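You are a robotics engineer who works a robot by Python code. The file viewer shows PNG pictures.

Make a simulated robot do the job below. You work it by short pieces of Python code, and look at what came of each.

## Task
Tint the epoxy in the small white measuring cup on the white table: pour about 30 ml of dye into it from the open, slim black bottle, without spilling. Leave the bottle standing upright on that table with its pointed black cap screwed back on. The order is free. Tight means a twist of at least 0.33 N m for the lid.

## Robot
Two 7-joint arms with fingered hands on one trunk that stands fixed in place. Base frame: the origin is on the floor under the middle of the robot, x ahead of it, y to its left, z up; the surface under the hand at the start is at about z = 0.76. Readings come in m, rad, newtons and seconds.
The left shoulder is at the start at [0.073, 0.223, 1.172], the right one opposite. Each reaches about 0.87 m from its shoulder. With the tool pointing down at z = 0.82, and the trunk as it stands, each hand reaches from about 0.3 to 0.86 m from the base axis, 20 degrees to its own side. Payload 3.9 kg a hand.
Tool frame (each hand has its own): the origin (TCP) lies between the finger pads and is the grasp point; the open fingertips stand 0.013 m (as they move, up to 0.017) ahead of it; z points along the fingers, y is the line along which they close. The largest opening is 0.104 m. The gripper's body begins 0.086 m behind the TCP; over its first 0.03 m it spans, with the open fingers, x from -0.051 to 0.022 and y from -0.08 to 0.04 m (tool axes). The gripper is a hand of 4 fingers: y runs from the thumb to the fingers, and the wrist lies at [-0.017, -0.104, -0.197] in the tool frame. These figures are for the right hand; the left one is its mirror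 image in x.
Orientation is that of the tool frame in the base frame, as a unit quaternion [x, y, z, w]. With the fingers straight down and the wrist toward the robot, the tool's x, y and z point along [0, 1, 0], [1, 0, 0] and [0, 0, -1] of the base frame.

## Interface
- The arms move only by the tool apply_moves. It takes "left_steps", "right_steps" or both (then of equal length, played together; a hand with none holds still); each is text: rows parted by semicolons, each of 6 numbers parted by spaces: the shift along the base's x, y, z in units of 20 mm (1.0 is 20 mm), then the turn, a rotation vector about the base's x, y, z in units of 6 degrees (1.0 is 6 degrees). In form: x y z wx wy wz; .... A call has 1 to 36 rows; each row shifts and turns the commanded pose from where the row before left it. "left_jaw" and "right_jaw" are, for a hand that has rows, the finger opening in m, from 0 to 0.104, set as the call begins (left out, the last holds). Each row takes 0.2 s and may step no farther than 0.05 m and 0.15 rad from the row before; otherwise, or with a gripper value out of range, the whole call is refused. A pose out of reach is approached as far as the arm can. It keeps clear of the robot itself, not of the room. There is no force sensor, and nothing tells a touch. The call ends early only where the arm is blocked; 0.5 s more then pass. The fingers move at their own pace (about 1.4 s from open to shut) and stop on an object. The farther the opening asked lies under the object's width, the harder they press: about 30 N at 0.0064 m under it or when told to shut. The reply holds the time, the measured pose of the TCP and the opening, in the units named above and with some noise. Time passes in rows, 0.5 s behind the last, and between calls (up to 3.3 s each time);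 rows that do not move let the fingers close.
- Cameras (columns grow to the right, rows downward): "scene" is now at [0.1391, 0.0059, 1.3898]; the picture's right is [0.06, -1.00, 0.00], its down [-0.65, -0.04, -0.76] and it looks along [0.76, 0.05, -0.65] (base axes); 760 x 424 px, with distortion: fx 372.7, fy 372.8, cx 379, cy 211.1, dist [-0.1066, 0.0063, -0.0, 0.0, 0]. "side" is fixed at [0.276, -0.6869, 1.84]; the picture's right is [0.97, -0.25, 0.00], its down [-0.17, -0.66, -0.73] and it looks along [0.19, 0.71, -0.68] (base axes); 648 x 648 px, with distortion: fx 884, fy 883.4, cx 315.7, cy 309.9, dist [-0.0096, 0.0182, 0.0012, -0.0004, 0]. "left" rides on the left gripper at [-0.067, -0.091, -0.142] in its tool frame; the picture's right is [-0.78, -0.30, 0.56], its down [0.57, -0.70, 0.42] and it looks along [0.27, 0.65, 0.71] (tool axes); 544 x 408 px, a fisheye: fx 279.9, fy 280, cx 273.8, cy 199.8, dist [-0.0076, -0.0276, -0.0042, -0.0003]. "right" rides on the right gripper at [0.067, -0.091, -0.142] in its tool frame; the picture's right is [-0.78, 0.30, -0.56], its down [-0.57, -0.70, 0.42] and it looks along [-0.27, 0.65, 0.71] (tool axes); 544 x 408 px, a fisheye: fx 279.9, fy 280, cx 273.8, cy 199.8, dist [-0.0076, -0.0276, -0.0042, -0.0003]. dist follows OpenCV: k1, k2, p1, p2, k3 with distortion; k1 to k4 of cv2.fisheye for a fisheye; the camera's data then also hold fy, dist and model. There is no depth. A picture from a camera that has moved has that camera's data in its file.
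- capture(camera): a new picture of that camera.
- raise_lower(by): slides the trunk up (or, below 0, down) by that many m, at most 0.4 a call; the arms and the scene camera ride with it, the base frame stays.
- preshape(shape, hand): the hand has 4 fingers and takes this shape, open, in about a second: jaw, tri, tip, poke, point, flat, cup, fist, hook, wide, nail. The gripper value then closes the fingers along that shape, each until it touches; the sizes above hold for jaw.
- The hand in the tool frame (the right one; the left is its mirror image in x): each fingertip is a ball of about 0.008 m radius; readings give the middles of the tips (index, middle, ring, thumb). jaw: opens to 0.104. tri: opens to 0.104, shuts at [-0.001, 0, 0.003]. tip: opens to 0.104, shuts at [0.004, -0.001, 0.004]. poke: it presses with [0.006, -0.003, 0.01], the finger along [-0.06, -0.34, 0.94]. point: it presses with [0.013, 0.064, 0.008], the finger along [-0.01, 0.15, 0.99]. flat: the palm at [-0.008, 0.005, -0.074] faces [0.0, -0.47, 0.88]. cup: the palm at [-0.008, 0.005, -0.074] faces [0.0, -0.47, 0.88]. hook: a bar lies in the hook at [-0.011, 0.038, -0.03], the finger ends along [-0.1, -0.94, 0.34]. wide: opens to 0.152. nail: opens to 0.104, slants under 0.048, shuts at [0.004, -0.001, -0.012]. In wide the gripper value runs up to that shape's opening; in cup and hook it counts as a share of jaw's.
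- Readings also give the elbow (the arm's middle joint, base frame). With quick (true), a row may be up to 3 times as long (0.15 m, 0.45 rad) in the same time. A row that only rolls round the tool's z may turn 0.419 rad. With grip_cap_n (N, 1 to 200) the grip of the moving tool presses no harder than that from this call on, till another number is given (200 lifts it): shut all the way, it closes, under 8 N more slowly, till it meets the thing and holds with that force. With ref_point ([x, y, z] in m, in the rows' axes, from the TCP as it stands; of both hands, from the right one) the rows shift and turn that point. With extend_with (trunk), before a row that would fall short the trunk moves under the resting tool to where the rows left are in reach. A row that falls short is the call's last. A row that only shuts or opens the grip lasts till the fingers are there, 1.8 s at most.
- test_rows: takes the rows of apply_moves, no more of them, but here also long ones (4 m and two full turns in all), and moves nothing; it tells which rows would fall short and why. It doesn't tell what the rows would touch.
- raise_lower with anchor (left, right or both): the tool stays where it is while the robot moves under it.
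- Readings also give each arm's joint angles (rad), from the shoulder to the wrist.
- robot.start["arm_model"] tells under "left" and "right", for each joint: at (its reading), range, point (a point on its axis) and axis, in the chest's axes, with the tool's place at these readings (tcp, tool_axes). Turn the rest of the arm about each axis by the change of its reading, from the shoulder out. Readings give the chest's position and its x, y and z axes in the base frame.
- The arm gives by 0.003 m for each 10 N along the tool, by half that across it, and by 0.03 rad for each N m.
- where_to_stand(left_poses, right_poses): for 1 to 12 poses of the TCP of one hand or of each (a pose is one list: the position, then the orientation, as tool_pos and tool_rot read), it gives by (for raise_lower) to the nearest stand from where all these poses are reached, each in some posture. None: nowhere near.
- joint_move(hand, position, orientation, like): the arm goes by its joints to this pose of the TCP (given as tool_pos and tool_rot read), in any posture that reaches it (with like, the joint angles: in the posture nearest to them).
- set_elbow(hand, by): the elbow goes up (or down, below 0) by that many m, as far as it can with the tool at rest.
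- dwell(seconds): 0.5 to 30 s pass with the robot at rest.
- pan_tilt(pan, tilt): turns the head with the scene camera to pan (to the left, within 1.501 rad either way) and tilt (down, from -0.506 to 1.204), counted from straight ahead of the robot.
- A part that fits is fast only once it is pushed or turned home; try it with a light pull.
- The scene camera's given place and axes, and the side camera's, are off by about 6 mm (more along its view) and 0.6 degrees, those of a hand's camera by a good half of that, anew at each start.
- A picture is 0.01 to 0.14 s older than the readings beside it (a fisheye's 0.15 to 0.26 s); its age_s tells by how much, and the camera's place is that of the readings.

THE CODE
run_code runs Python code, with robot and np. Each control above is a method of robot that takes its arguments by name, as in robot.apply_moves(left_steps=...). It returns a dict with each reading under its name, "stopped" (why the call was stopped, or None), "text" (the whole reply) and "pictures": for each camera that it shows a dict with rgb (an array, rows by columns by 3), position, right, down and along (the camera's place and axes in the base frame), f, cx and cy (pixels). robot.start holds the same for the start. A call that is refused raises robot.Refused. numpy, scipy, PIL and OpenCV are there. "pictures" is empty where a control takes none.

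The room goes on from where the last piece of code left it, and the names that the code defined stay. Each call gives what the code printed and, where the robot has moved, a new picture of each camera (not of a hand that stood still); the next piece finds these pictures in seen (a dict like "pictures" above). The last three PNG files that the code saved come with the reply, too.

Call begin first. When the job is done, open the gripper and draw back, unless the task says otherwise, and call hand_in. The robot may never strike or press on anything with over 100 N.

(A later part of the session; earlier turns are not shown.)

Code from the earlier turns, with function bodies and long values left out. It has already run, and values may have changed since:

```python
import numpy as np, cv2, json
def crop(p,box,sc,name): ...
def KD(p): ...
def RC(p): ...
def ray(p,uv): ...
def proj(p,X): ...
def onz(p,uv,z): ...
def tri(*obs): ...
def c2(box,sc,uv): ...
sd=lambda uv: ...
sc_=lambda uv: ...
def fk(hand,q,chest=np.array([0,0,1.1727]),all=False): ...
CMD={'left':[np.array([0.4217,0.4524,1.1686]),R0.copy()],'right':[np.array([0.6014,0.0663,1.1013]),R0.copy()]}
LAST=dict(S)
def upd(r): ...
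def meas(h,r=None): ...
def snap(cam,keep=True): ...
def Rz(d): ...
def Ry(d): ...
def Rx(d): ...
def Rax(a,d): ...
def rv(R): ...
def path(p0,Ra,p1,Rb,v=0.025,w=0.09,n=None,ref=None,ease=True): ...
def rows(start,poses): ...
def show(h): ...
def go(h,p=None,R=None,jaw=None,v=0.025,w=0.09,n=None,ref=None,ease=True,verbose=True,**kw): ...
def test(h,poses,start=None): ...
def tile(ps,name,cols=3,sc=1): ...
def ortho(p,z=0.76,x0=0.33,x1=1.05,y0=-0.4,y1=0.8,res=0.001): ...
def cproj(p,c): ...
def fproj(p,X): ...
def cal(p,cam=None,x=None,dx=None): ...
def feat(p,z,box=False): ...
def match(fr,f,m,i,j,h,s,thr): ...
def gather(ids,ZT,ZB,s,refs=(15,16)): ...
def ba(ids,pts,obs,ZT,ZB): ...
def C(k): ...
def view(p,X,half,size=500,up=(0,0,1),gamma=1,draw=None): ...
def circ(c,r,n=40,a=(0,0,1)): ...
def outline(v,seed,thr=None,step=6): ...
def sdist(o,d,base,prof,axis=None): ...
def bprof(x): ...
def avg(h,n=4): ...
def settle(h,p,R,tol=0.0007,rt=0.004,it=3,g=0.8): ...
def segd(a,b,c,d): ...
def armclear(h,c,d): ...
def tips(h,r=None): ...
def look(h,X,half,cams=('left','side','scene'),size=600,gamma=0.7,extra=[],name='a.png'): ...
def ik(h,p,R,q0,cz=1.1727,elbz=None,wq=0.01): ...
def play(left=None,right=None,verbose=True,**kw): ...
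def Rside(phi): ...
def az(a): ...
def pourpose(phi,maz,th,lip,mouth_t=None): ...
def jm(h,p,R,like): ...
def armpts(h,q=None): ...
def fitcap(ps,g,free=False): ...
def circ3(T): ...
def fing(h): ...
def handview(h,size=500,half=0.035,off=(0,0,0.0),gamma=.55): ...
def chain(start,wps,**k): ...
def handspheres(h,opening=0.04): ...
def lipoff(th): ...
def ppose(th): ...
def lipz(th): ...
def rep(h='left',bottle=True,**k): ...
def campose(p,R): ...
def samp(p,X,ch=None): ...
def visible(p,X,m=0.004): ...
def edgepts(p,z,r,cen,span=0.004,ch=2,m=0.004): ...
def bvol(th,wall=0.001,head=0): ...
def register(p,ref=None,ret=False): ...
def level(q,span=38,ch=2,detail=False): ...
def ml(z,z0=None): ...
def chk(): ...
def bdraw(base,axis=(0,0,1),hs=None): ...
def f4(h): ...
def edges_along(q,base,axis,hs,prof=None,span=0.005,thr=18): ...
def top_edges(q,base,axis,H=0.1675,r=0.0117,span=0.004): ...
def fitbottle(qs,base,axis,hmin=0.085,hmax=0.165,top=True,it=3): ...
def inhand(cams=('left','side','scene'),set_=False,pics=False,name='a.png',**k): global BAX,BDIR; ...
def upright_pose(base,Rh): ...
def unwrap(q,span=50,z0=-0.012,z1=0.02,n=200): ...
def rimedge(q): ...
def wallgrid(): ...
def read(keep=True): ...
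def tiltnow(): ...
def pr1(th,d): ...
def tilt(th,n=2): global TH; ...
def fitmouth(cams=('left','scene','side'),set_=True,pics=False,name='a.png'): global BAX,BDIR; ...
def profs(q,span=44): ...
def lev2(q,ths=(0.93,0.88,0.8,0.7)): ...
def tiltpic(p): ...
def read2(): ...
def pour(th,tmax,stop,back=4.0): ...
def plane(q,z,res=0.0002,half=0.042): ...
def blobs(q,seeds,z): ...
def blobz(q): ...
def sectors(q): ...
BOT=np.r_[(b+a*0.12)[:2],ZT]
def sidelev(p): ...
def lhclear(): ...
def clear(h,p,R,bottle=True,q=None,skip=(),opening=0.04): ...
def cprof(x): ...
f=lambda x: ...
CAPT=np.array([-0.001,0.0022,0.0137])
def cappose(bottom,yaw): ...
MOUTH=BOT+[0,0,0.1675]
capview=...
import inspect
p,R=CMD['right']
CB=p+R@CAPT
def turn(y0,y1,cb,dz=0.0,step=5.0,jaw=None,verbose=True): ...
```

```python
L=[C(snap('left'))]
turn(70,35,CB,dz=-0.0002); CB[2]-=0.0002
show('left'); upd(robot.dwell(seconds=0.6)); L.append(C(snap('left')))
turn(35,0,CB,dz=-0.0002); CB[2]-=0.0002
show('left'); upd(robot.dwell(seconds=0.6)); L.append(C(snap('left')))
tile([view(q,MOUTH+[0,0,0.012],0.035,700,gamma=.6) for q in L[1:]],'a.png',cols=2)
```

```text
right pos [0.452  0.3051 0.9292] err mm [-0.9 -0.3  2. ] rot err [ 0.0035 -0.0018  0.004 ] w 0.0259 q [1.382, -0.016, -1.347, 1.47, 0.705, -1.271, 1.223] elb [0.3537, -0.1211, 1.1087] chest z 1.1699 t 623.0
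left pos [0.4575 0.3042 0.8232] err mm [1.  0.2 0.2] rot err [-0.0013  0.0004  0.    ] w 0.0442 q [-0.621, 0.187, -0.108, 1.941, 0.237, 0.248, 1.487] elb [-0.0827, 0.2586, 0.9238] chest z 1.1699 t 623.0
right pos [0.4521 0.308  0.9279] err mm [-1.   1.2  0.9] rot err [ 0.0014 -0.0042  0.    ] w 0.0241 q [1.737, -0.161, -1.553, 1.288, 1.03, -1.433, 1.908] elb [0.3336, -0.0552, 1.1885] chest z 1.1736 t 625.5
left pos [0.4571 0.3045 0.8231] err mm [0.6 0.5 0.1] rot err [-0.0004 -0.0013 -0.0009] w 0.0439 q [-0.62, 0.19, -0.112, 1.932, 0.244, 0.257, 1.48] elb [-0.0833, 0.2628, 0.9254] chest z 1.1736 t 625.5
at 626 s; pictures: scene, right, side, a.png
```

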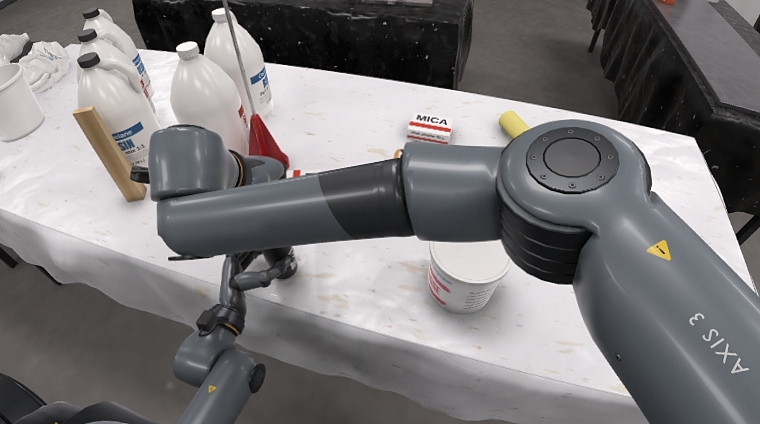

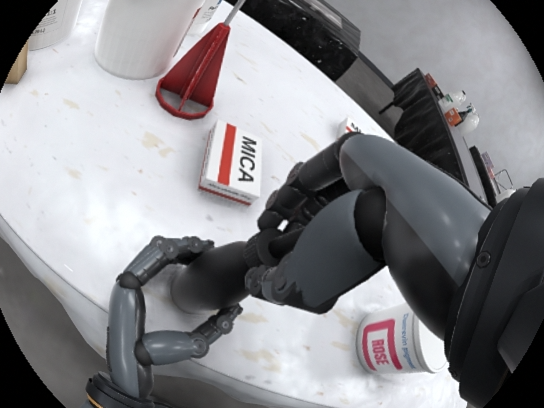

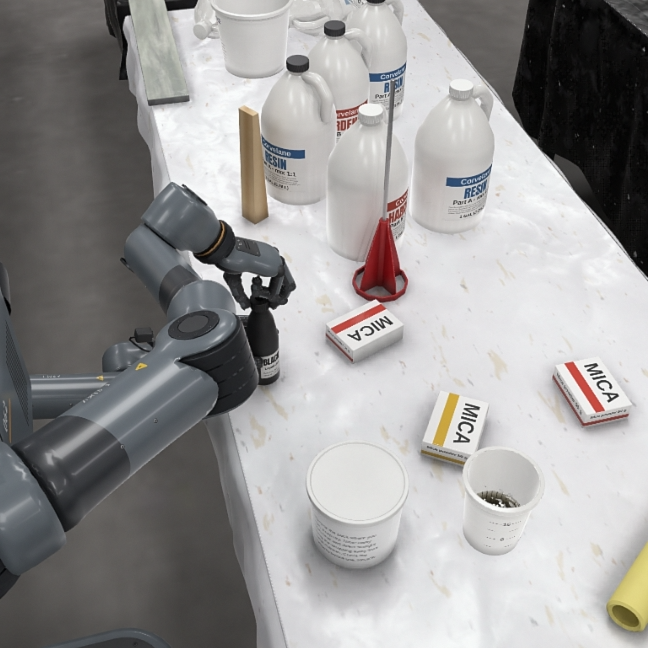

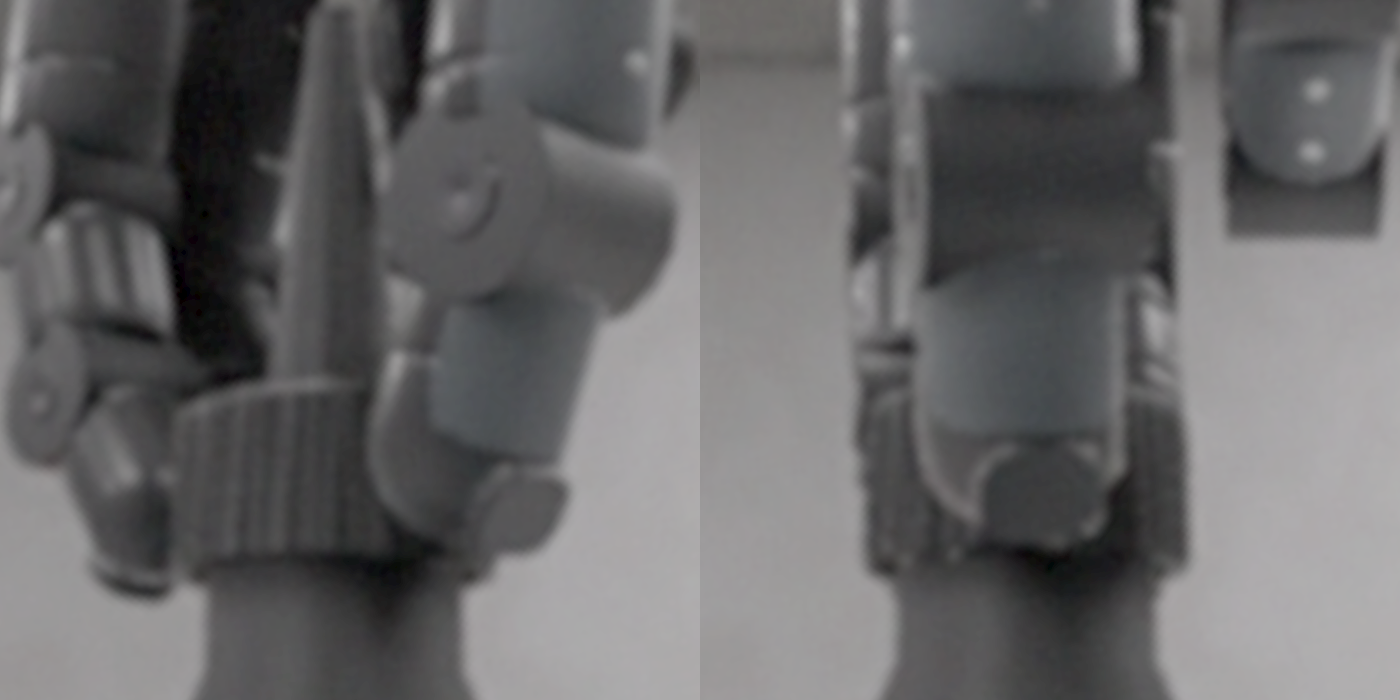

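```python
CB[2]+=0.001
go('right',cappose(CB,0)[0],n=2,verbose=False)
go('right',jaw=0.030,n=3,verbose=False)
go('right',jaw=0.046,n=4)
turn(0,80,CB,step=6)
upd(robot.dwell(seconds=0.6)); q=C(snap('left')); L.append(q)
tile([view(q,MOUTH+[0,0,0.012],0.035,700,gamma=.6), handview('right',700)],'a.png',cols=2)
show('left')
```

```text
right pos [0.4519 0.308  0.928 ] err mm [-1.2  1.2 -0. ] rot err [ 0.0042 -0.0014  0.0028] w 0.045 q [1.735, -0.161, -1.552, 1.288, 1.031, -1.435, 1.904] elb [0.3301, -0.0563, 1.1884] chest z 1.1736 t 630.2
right pos [0.4521 0.3036 0.9279] err mm [-1.8 -0.2 -0.1] rot err [-0.002   0.0002 -0.0017] w 0.045 q [1.679, 0.145, -1.534, 1.438, 1.47, -0.679, 0.318] elb [0.3678, -0.1354, 1.1998] chest z 1.1702 t 633.6
left pos [0.4575 0.3045 0.8232] err mm [1.  0.5 0.2] rot err [-0.0023  0.0022  0.0018] w 0.044 q [-0.621, 0.185, -0.108, 1.939, 0.23, 0.25, 1.492] elb [-0.0831, 0.2613, 0.9231] chest z 1.1702 t 634.2
at 634 s; pictures: scene, right, side, a.png
```

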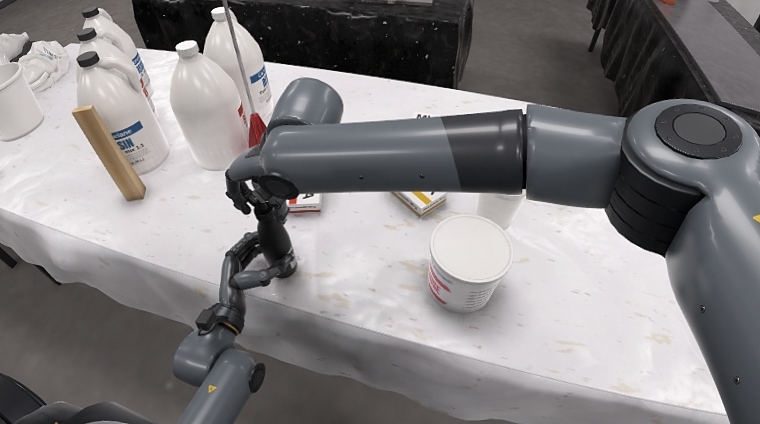

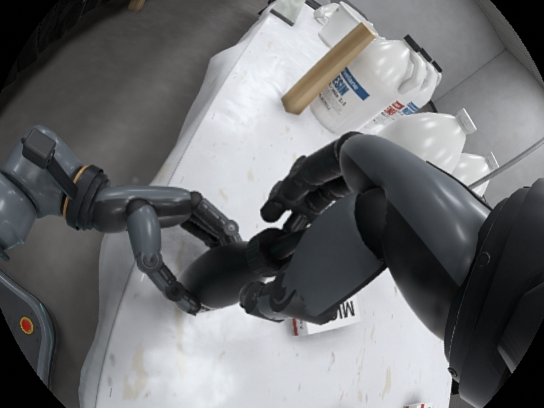

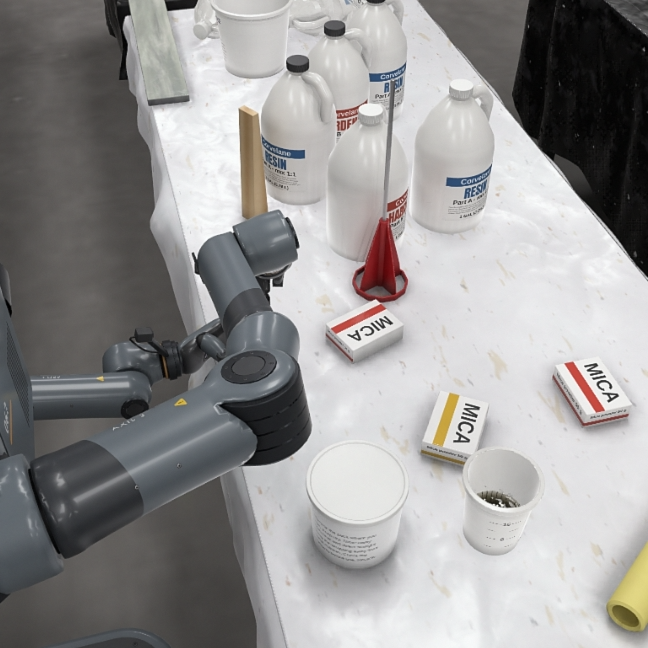

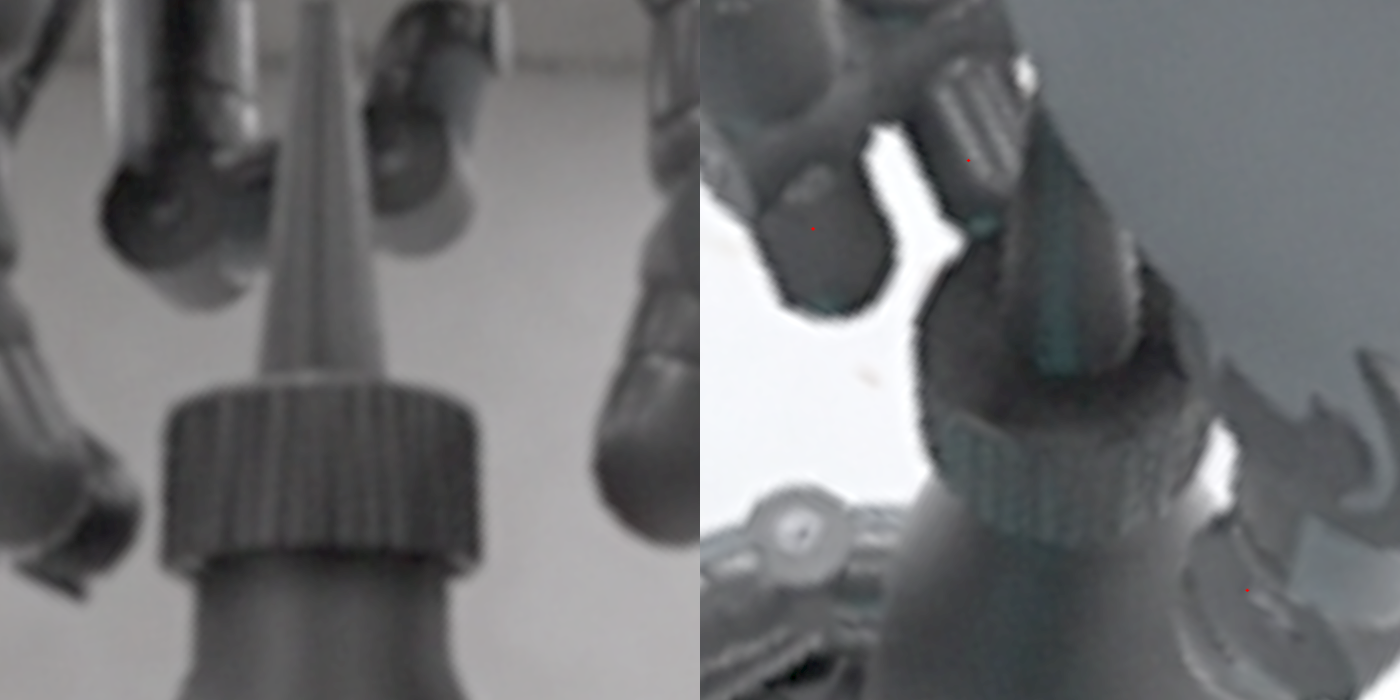

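```python
turn(80,105,CB,step=6,verbose=False)
CM=np.array([0.4542,0.3068,0.9148])
settle('right',*cappose(CM,105))
go('right',jaw=0.032,n=3,verbose=False)
go('right',jaw=0.0235,n=4)
print(f4('right'))
p,R=CMD['right']; print('cb cmd',p+R@CAPT)
upd(robot.dwell(seconds=0.6)); q=C(snap('left'))
tile([view(q,MOUTH+[0,0,0.012],0.035,700,gamma=.6), handview('right',700)],'a.png',cols=2)
show('left')
```

```text
right settled err mm [0.9 0.5 1.3] rot [ 0.0022 -0.0017  0.005 ]
right pos [0.4547 0.305  0.9295] err mm [-0.1  2.6  1.6] rot err [ 0.0054 -0.0013  0.004 ] w 0.0258 q [1.569, 0.033, -1.323, 1.168, 1.819, -0.916, -0.525] elb [0.3607, -0.1139, 1.1707] chest z 1.1725 t 641.4
641.4 w 0.0258 [[0.0093, 0.0206, 0.0038], [-0.0106, 0.0203, 0.0035], [-0.0293, -0.0065, -0.0631], [0.0002, -0.0191, 0.0014]]
None
cb cmd [0.4552 0.3048 0.9142]
left pos [0.4566 0.3059 0.8234] err mm [0.1 1.9 0.4] rot err [-0.0023  0.0022  0.0018] w 0.0439 q [-0.618, 0.185, -0.11, 1.93, 0.232, 0.255, 1.491] elb [-0.0829, 0.2588, 0.9262] chest z 1.1725 t 642.0
at 642 s; pictures: scene, right, side, a.png
```

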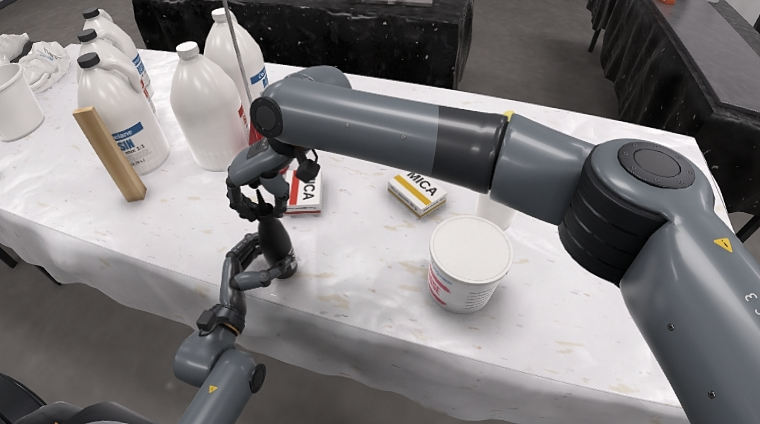

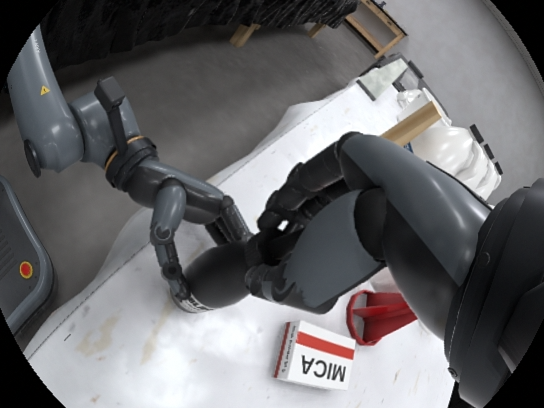

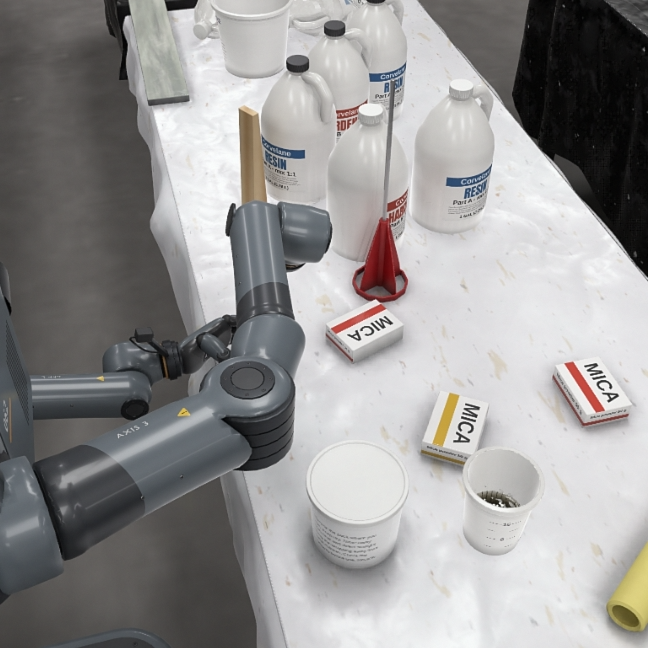

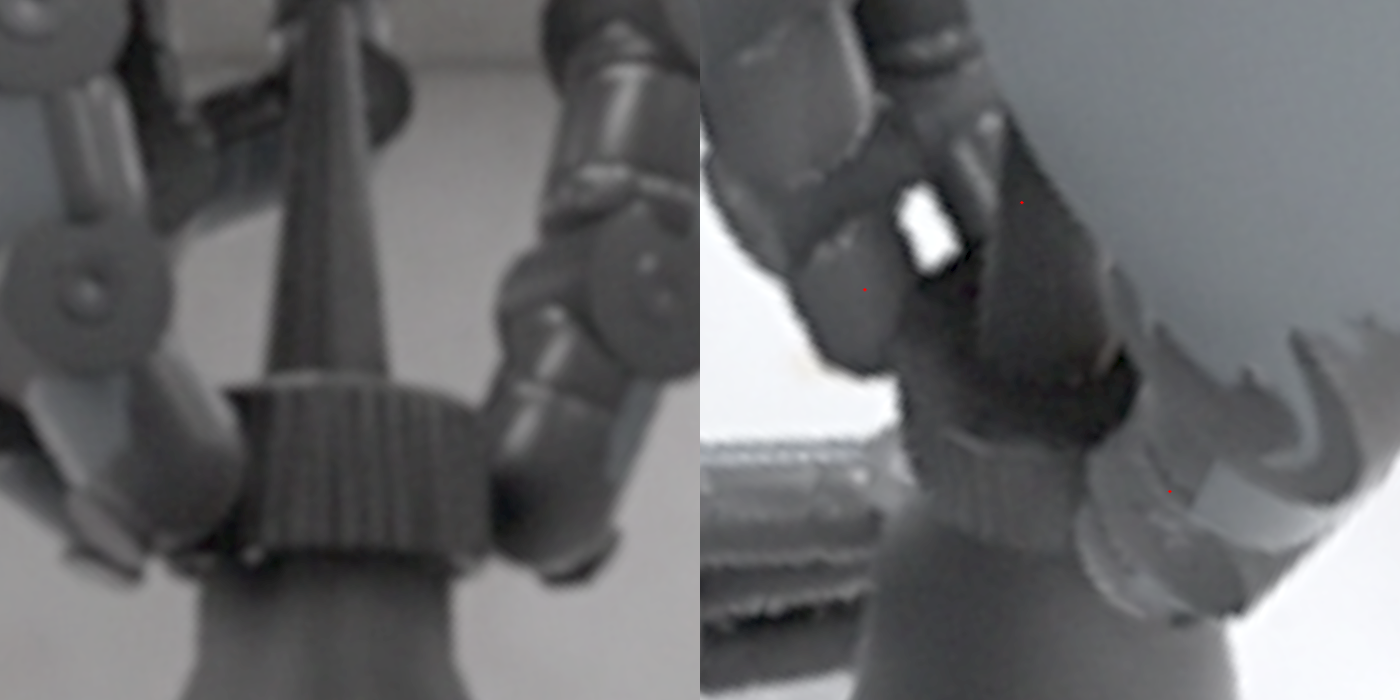

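```python
CB=np.array([0.4550,0.3058,0.9140])
def stroke(ys,dz=-0.0002,step=5.0,lim=0.014):
    Q=[]
    for a,b in zip(ys[:-1],ys[1:]):
        turn(a,b,CB,dz=dz,step=step,verbose=False); CB[2]+=dz
        upd(robot.dwell(seconds=0.5))
        out=[]
        for h in('right','left'):
            p,R=meas(h); e=p-CMD[h][0]; er=rv(R@CMD[h][1].T); out.append((h,np.round(e*1000,1),np.round(er,4),LAST[h+'_width']))
        print(b,*out[0],'|',*out[1]); f4('right')
        Q.append(C(snap('left')))
        if out[0][2][2]>lim: print('resistance'); break
    return Q,b
Q,yaw=stroke([105,70,35,0])
tile([view(q,MOUTH+[0,0,0.005],0.028,600,gamma=.6) for q in Q],'a.png',cols=3)
```

```text
70 right [0.8 0.9 1. ] [ 0.0027  0.0036 -0.0006] 0.0248 | left [-0.   1.9  0.4] [-0.0013  0.0004  0.    ] 0.0442
644.4 w 0.0248 [[0.0093, 0.0206, 0.0038], [-0.0115, 0.0214, 0.0038], [-0.0307, -0.0055, -0.065], [-0.0001, -0.0197, 0.0034]]
35 right [-0.8  1.8  0.6] [0.0018 0.0035 0.004 ] 0.0256 | left [-0.   2.   0.4] [-0.0018 -0.0009  0.0005] 0.0441
646.9 w 0.0256 [[0.0093, 0.0206, 0.0038], [-0.0115, 0.0214, 0.0038], [-0.0307, -0.0055, -0.065], [-0.0001, -0.0197, 0.0034]]
0 right [-0.5  0.4  1. ] [0.0014 0.0042 0.0028] 0.0251 | left [-0.   2.   0.4] [-0.0013  0.0004  0.    ] 0.0438
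649.7 w 0.0251 [[0.0093, 0.0213, 0.003], [-0.0115, 0.0214, 0.0038], [-0.0306, -0.0049, -0.0637], [-0.0001, -0.0197, 0.0034]]
at 650 s; pictures: scene, right, side, a.png
```

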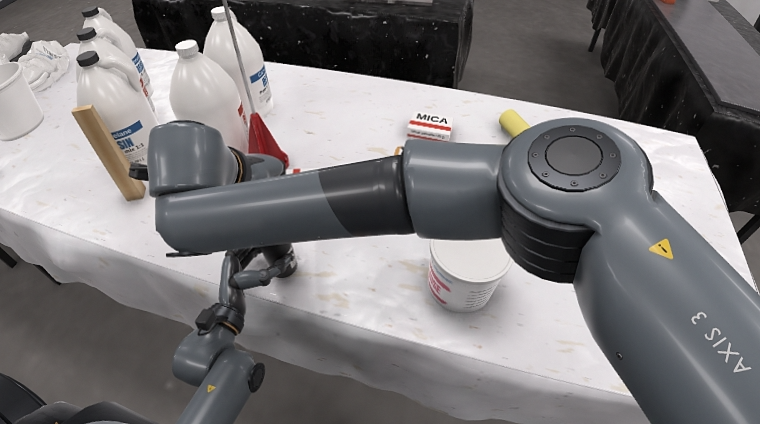

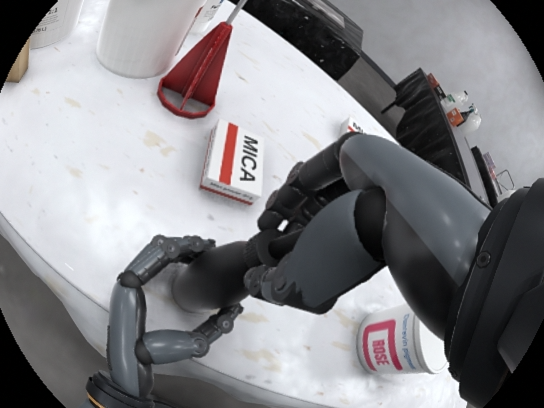

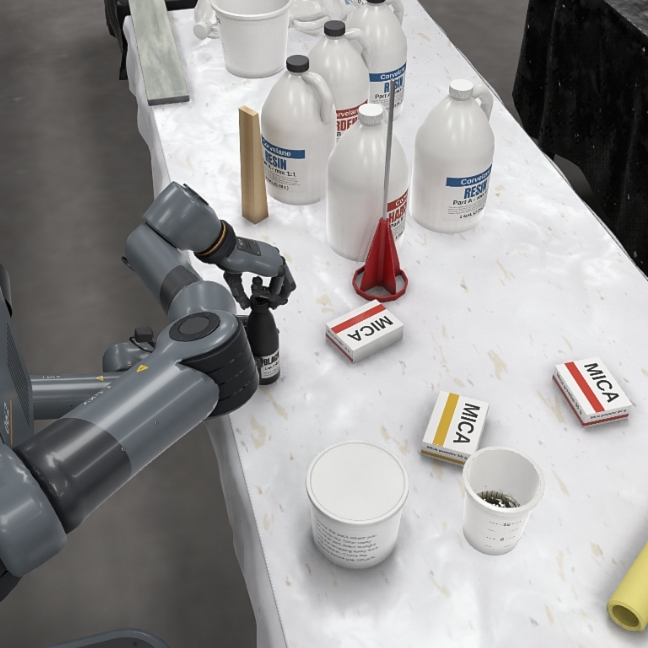

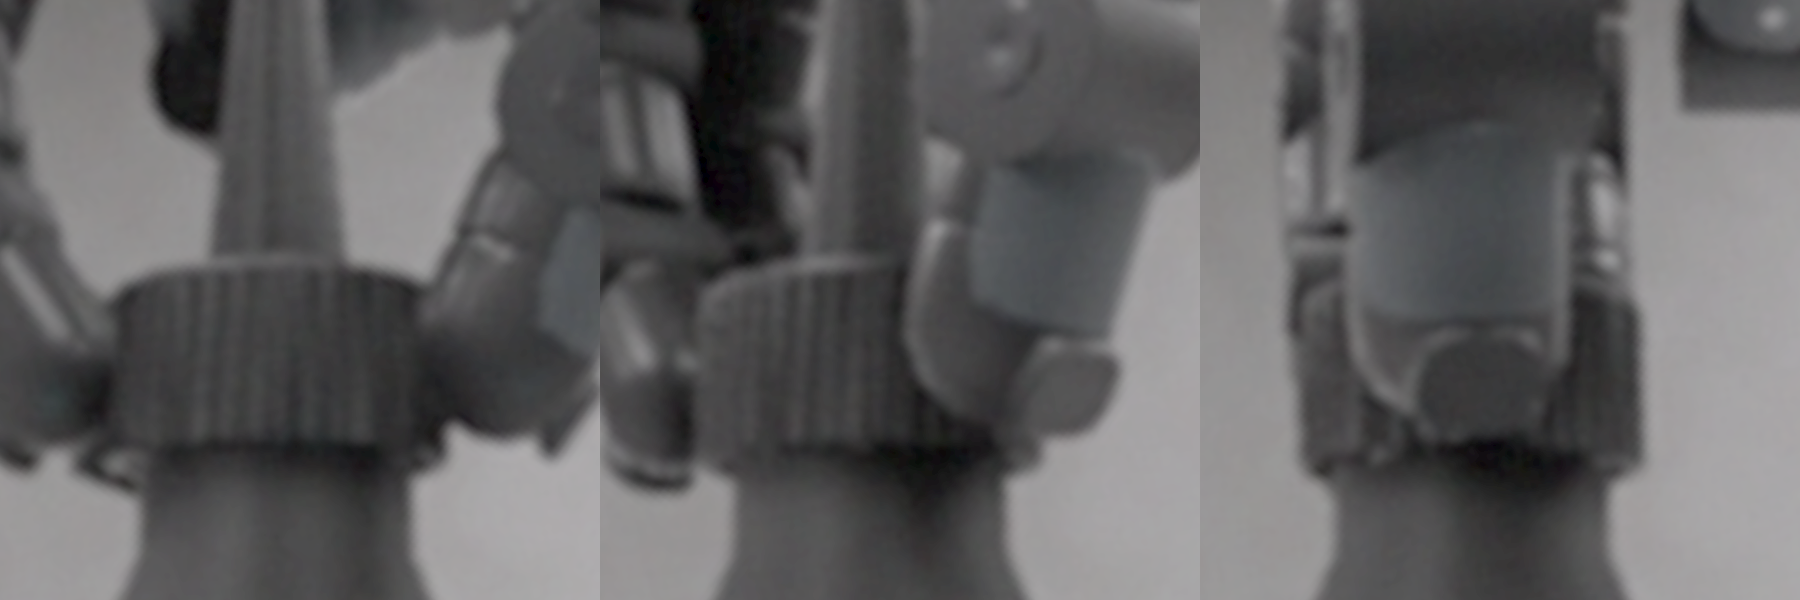

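```python
FREE=[L[-1]]
def regrip(y0,y1=105,jaw=0.0235,up=0.0):
    go('right',jaw=0.030,n=3,verbose=False)
    go('right',jaw=0.046,n=4,verbose=False)
    CB[2]+=up
    turn(y0,80,CB,step=6,verbose=False)
    upd(robot.dwell(seconds=0.6)); FREE.append(C(snap('left')))
    if y1!=80: turn(80,y1,CB,step=6,verbose=False)
    show('right')
    go('right',jaw=0.032,n=3,verbose=False)
    go('right',jaw=jaw,n=4); f4('right')
regrip(0,up=0.0002)
Q,yaw=stroke([105,85,65,45,25,0],dz=-0.0001,lim=0.010)
tile([view(q,MOUTH+[0,0,0.005],0.028,600,gamma=.6) for q in FREE+Q],'a.png',cols=3)
```

```text
right pos [0.454  0.3033 0.9289] err mm [-0.6 -0.1  1.6] rot err [-0.0042  0.0015  0.003 ] w 0.0457 q [1.578, 0.03, -1.323, 1.162, 1.827, -0.922, -0.518] elb [0.36, -0.1144, 1.1665] chest z 1.1705 t 658.3
right pos [0.4537 0.3033 0.9289] err mm [-0.9 -0.1  1.6] rot err [-0.004  -0.0005  0.0011] w 0.0251 q [1.578, 0.03, -1.325, 1.166, 1.826, -0.92, -0.515] elb [0.36, -0.1132, 1.1683] chest z 1.1704 t 661.5
661.5 w 0.0251 [[0.0091, 0.0198, 0.0044], [-0.0108, 0.0208, 0.0044], [-0.0299, -0.0051, -0.0632], [0.0002, -0.0199, 0.0026]]
85 right [0.2 1.6 1.9] [ 0.0061  0.0017 -0.0028] 0.0245 | left [0.2 1.8 0.5] [-0.0009  0.0018  0.0005] 0.0439
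664.0 w 0.0245 [[0.0091, 0.0198, 0.0044], [-0.0108, 0.0208, 0.0044], [-0.0302, -0.0052, -0.0628], [0.0001, -0.0216, 0.0025]]
65 right [-0.6  1.3  1.1] [ 0.0009  0.0039 -0.0012] 0.0246 | left [-0.   1.9  0.5] [-0.0009  0.0018  0.0005] 0.0436
665.8 w 0.0246 [[0.0091, 0.0198, 0.0044], [-0.0108, 0.0208, 0.0044], [-0.0301, -0.0047, -0.0617], [0.0001, -0.0216, 0.0025]]
45 right [-0.8  0.8  2.7] [-0.0015 -0.0037 -0.0005] 0.0237 | left [-0.2  0.2  1.2] [ 0.0004  0.0013 -0.0009] 0.0442
667.8 w 0.0237 [[0.0084, 0.0178, 0.0043], [-0.0114, 0.0227, 0.0042], [-0.03, -0.0056, -0.0623], [-0.0001, -0.0201, 0.0032]]
25 right [-0.6  2.1  3.3] [ 0.0044 -0.0005  0.0028] 0.025 | left [1.3 1.9 1.7] [ 0.0018  0.0009 -0.0022] 0.0439
669.6 w 0.025 [[0.0088, 0.0188, 0.0043], [-0.0108, 0.0217, 0.0041], [-0.0299, -0.0061, -0.0598], [-0.0003, -0.0204, 0.0024]]
0 right [-1.   1.3  3.5] [ 0.0042 -0.0014 -0.0057] 0.0224 | left [1.  1.8 1.7] [ 0.0018 -0.0035 -0.0013] 0.0444
671.9 w 0.0224 [[0.0079, 0.0181, 0.0044], [-0.0105, 0.0215, 0.0037], [-0.0294, -0.0056, -0.0611], [-0.0001, -0.0185, 0.002]]
at 672 s; pictures: scene, side, a.png
```

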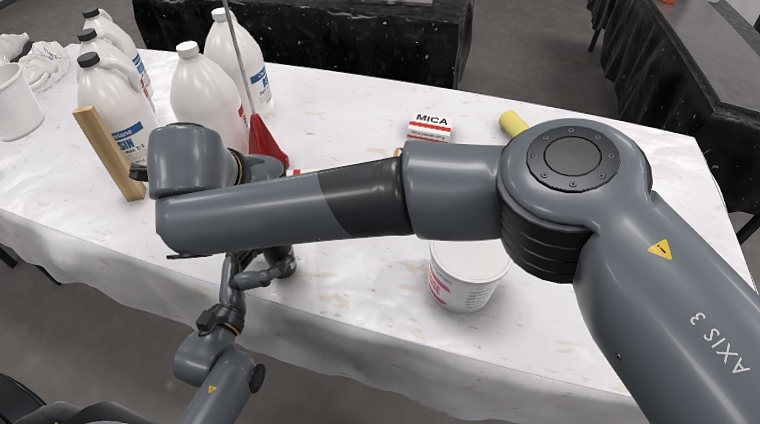

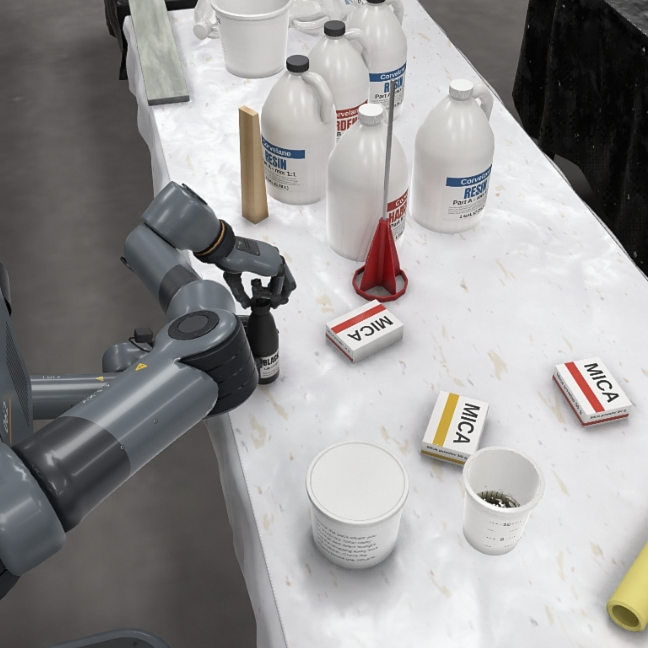

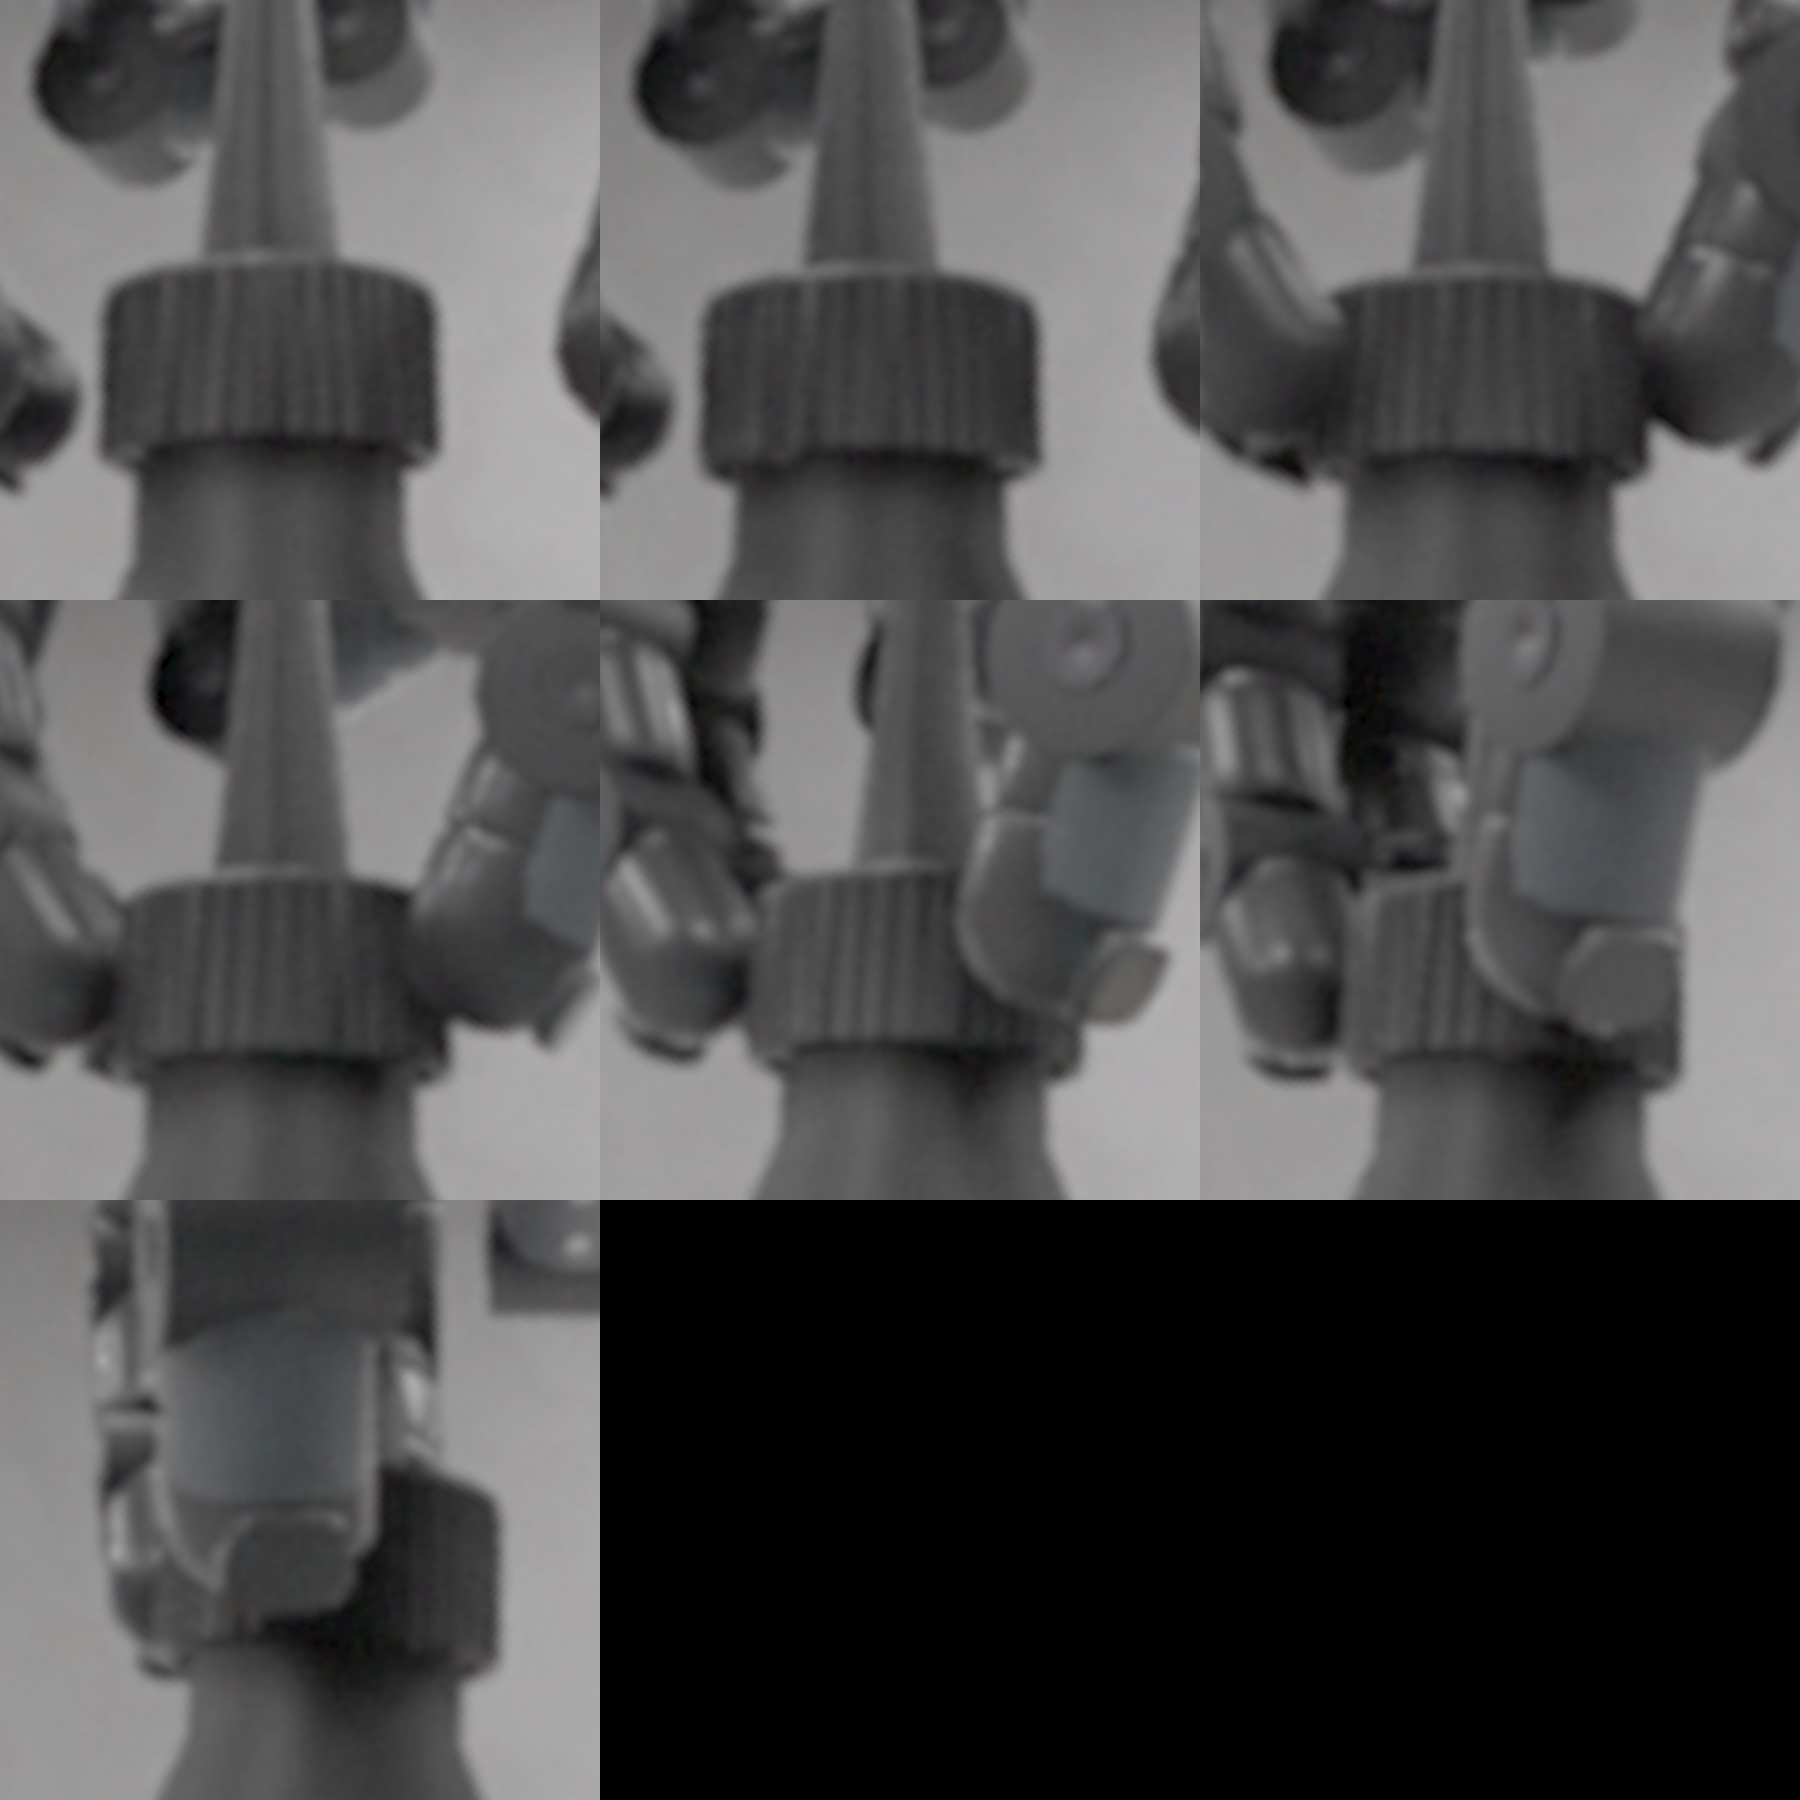

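```python
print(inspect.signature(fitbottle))
b,a=inhand(cams=('left','side','right'),pics=True,name='a.png')
f4('left')
qs=[C(snap(c)) for c in ('left','side','right')]
tile([view(q,np.array([0.4545,0.3054,0.85]),0.11,600,gamma=.6) for q in qs],'b.png',cols=3)
```

```text
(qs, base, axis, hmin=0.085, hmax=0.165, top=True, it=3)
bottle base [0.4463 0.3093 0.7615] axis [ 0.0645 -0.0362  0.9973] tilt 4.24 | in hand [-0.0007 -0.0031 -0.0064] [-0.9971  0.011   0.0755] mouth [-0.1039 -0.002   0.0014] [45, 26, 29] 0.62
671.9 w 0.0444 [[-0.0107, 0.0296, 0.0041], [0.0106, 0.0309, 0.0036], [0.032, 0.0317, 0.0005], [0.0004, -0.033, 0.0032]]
at 672 s; pictures: a.png, b.png
```

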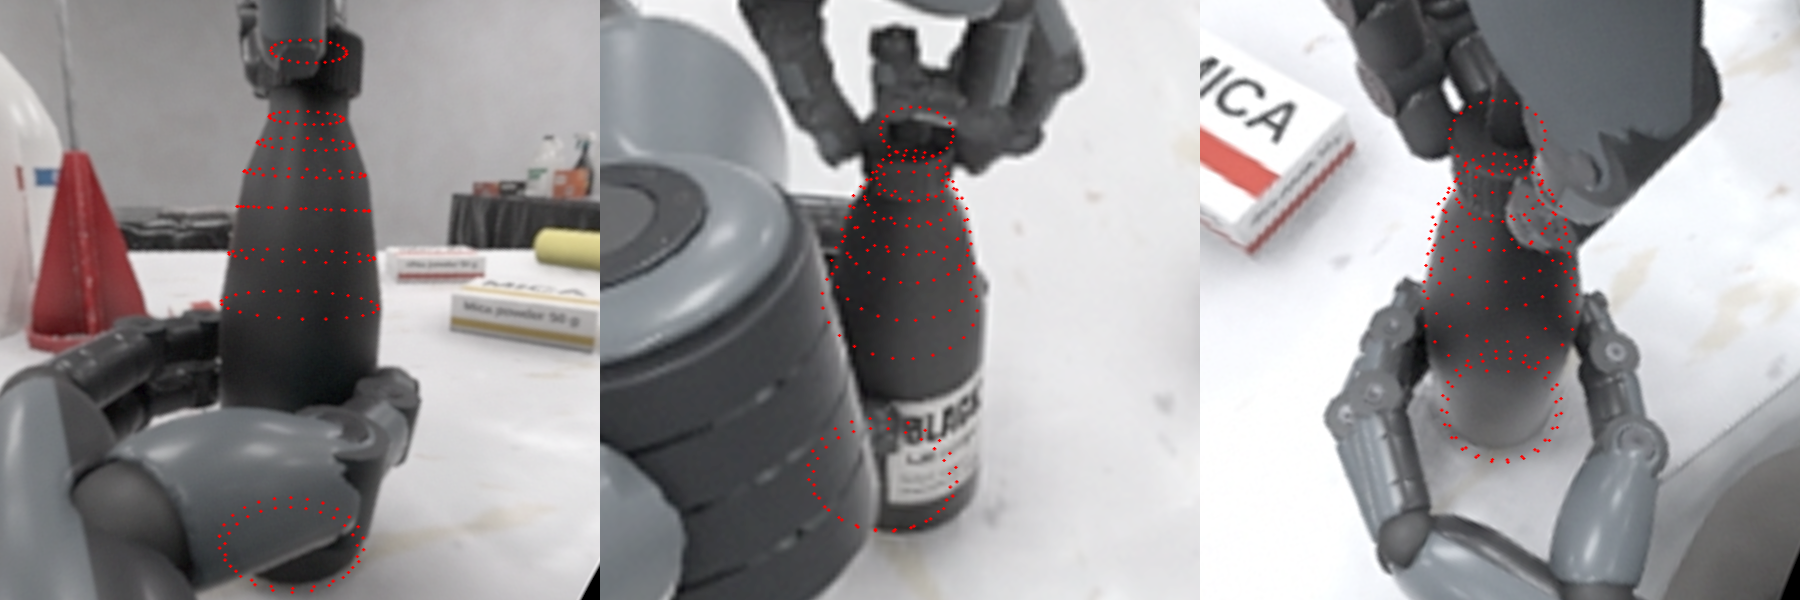

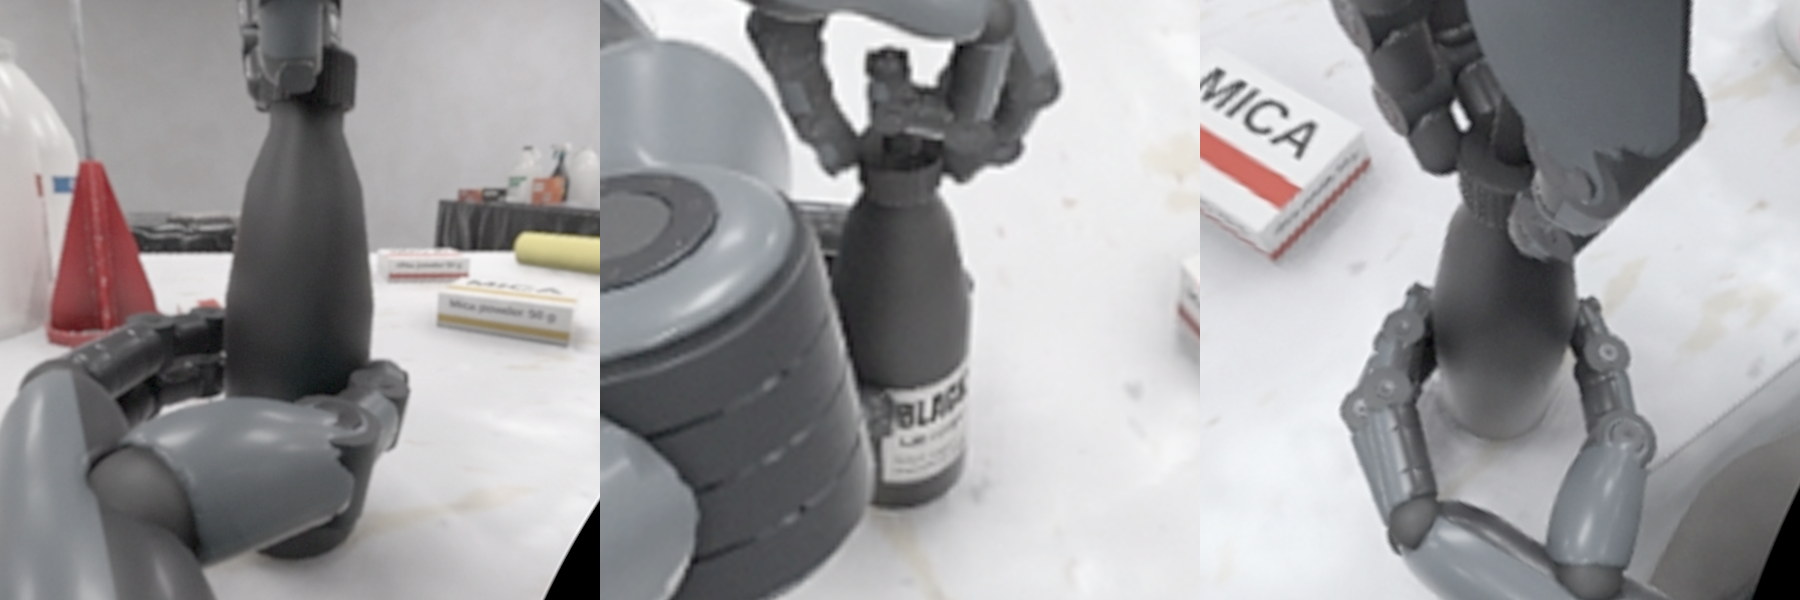

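```python
CB[2]+=0.0012
go('right',cappose(CB,0)[0],n=2,verbose=False)
go('right',jaw=0.028,n=3,verbose=False)
go('right',jaw=0.034,n=3,verbose=False)
go('right',jaw=0.052,n=4)
show('left')
upd(robot.dwell(seconds=0.6)); qa=[C(snap(c)) for c in ('left','side','right')]
turn(0,80,CB,step=6)
upd(robot.dwell(seconds=0.6)); FREE.append(C(snap('left')))
show('left'); f4('left')
tile([view(q,MOUTH+[0,0,0.005],0.028,600,gamma=.6) for q in FREE],'a.png',cols=3)
tile([view(q,np.array([0.4545,0.3054,0.85]),0.11,600,gamma=.6,draw=bdraw(BOT,np.array([0,0,1.]))) for q in qa],'b.png',cols=3)
```

```text
right pos [0.4518 0.3082 0.9297] err mm [-1.   1.4  1.7] rot err [ 0.0014  0.0014 -0.0057] w 0.0504 q [1.74, -0.161, -1.548, 1.29, 1.037, -1.442, 1.908] elb [0.3327, -0.0554, 1.1896] chest z 1.1713 t 678.3
left pos [0.4561 0.3051 0.8232] err mm [-0.4  1.1  0.2] rot err [-0.0018 -0.0009  0.0005] w 0.0438 q [-0.62, 0.187, -0.108, 1.934, 0.234, 0.255, 1.491] elb [-0.0829, 0.261, 0.9264] chest z 1.1713 t 678.3
right pos [0.4523 0.3044 0.9296] err mm [-1.3  0.6  1.6] rot err [ 0.0042  0.0016 -0.0037] w 0.0508 q [1.669, 0.147, -1.524, 1.44, 1.461, -0.686, 0.316] elb [0.3705, -0.1384, 1.1956] chest z 1.1705 t 682.2
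left pos [0.4562 0.305  0.8232] err mm [-0.3  1.   0.2] rot err [-0.0022 -0.0023  0.    ] w 0.0444 q [-0.621, 0.187, -0.108, 1.937, 0.232, 0.251, 1.492] elb [-0.0843, 0.2608, 0.9249] chest z 1.1705 t 682.8
682.8 w 0.0444 [[-0.0094, 0.0307, 0.0048], [0.0109, 0.0321, 0.0032], [0.0312, 0.0312, 0.0], [0.0003, -0.0313, 0.0033]]
at 683 s; pictures: scene, right, side, a.png, b.png
```

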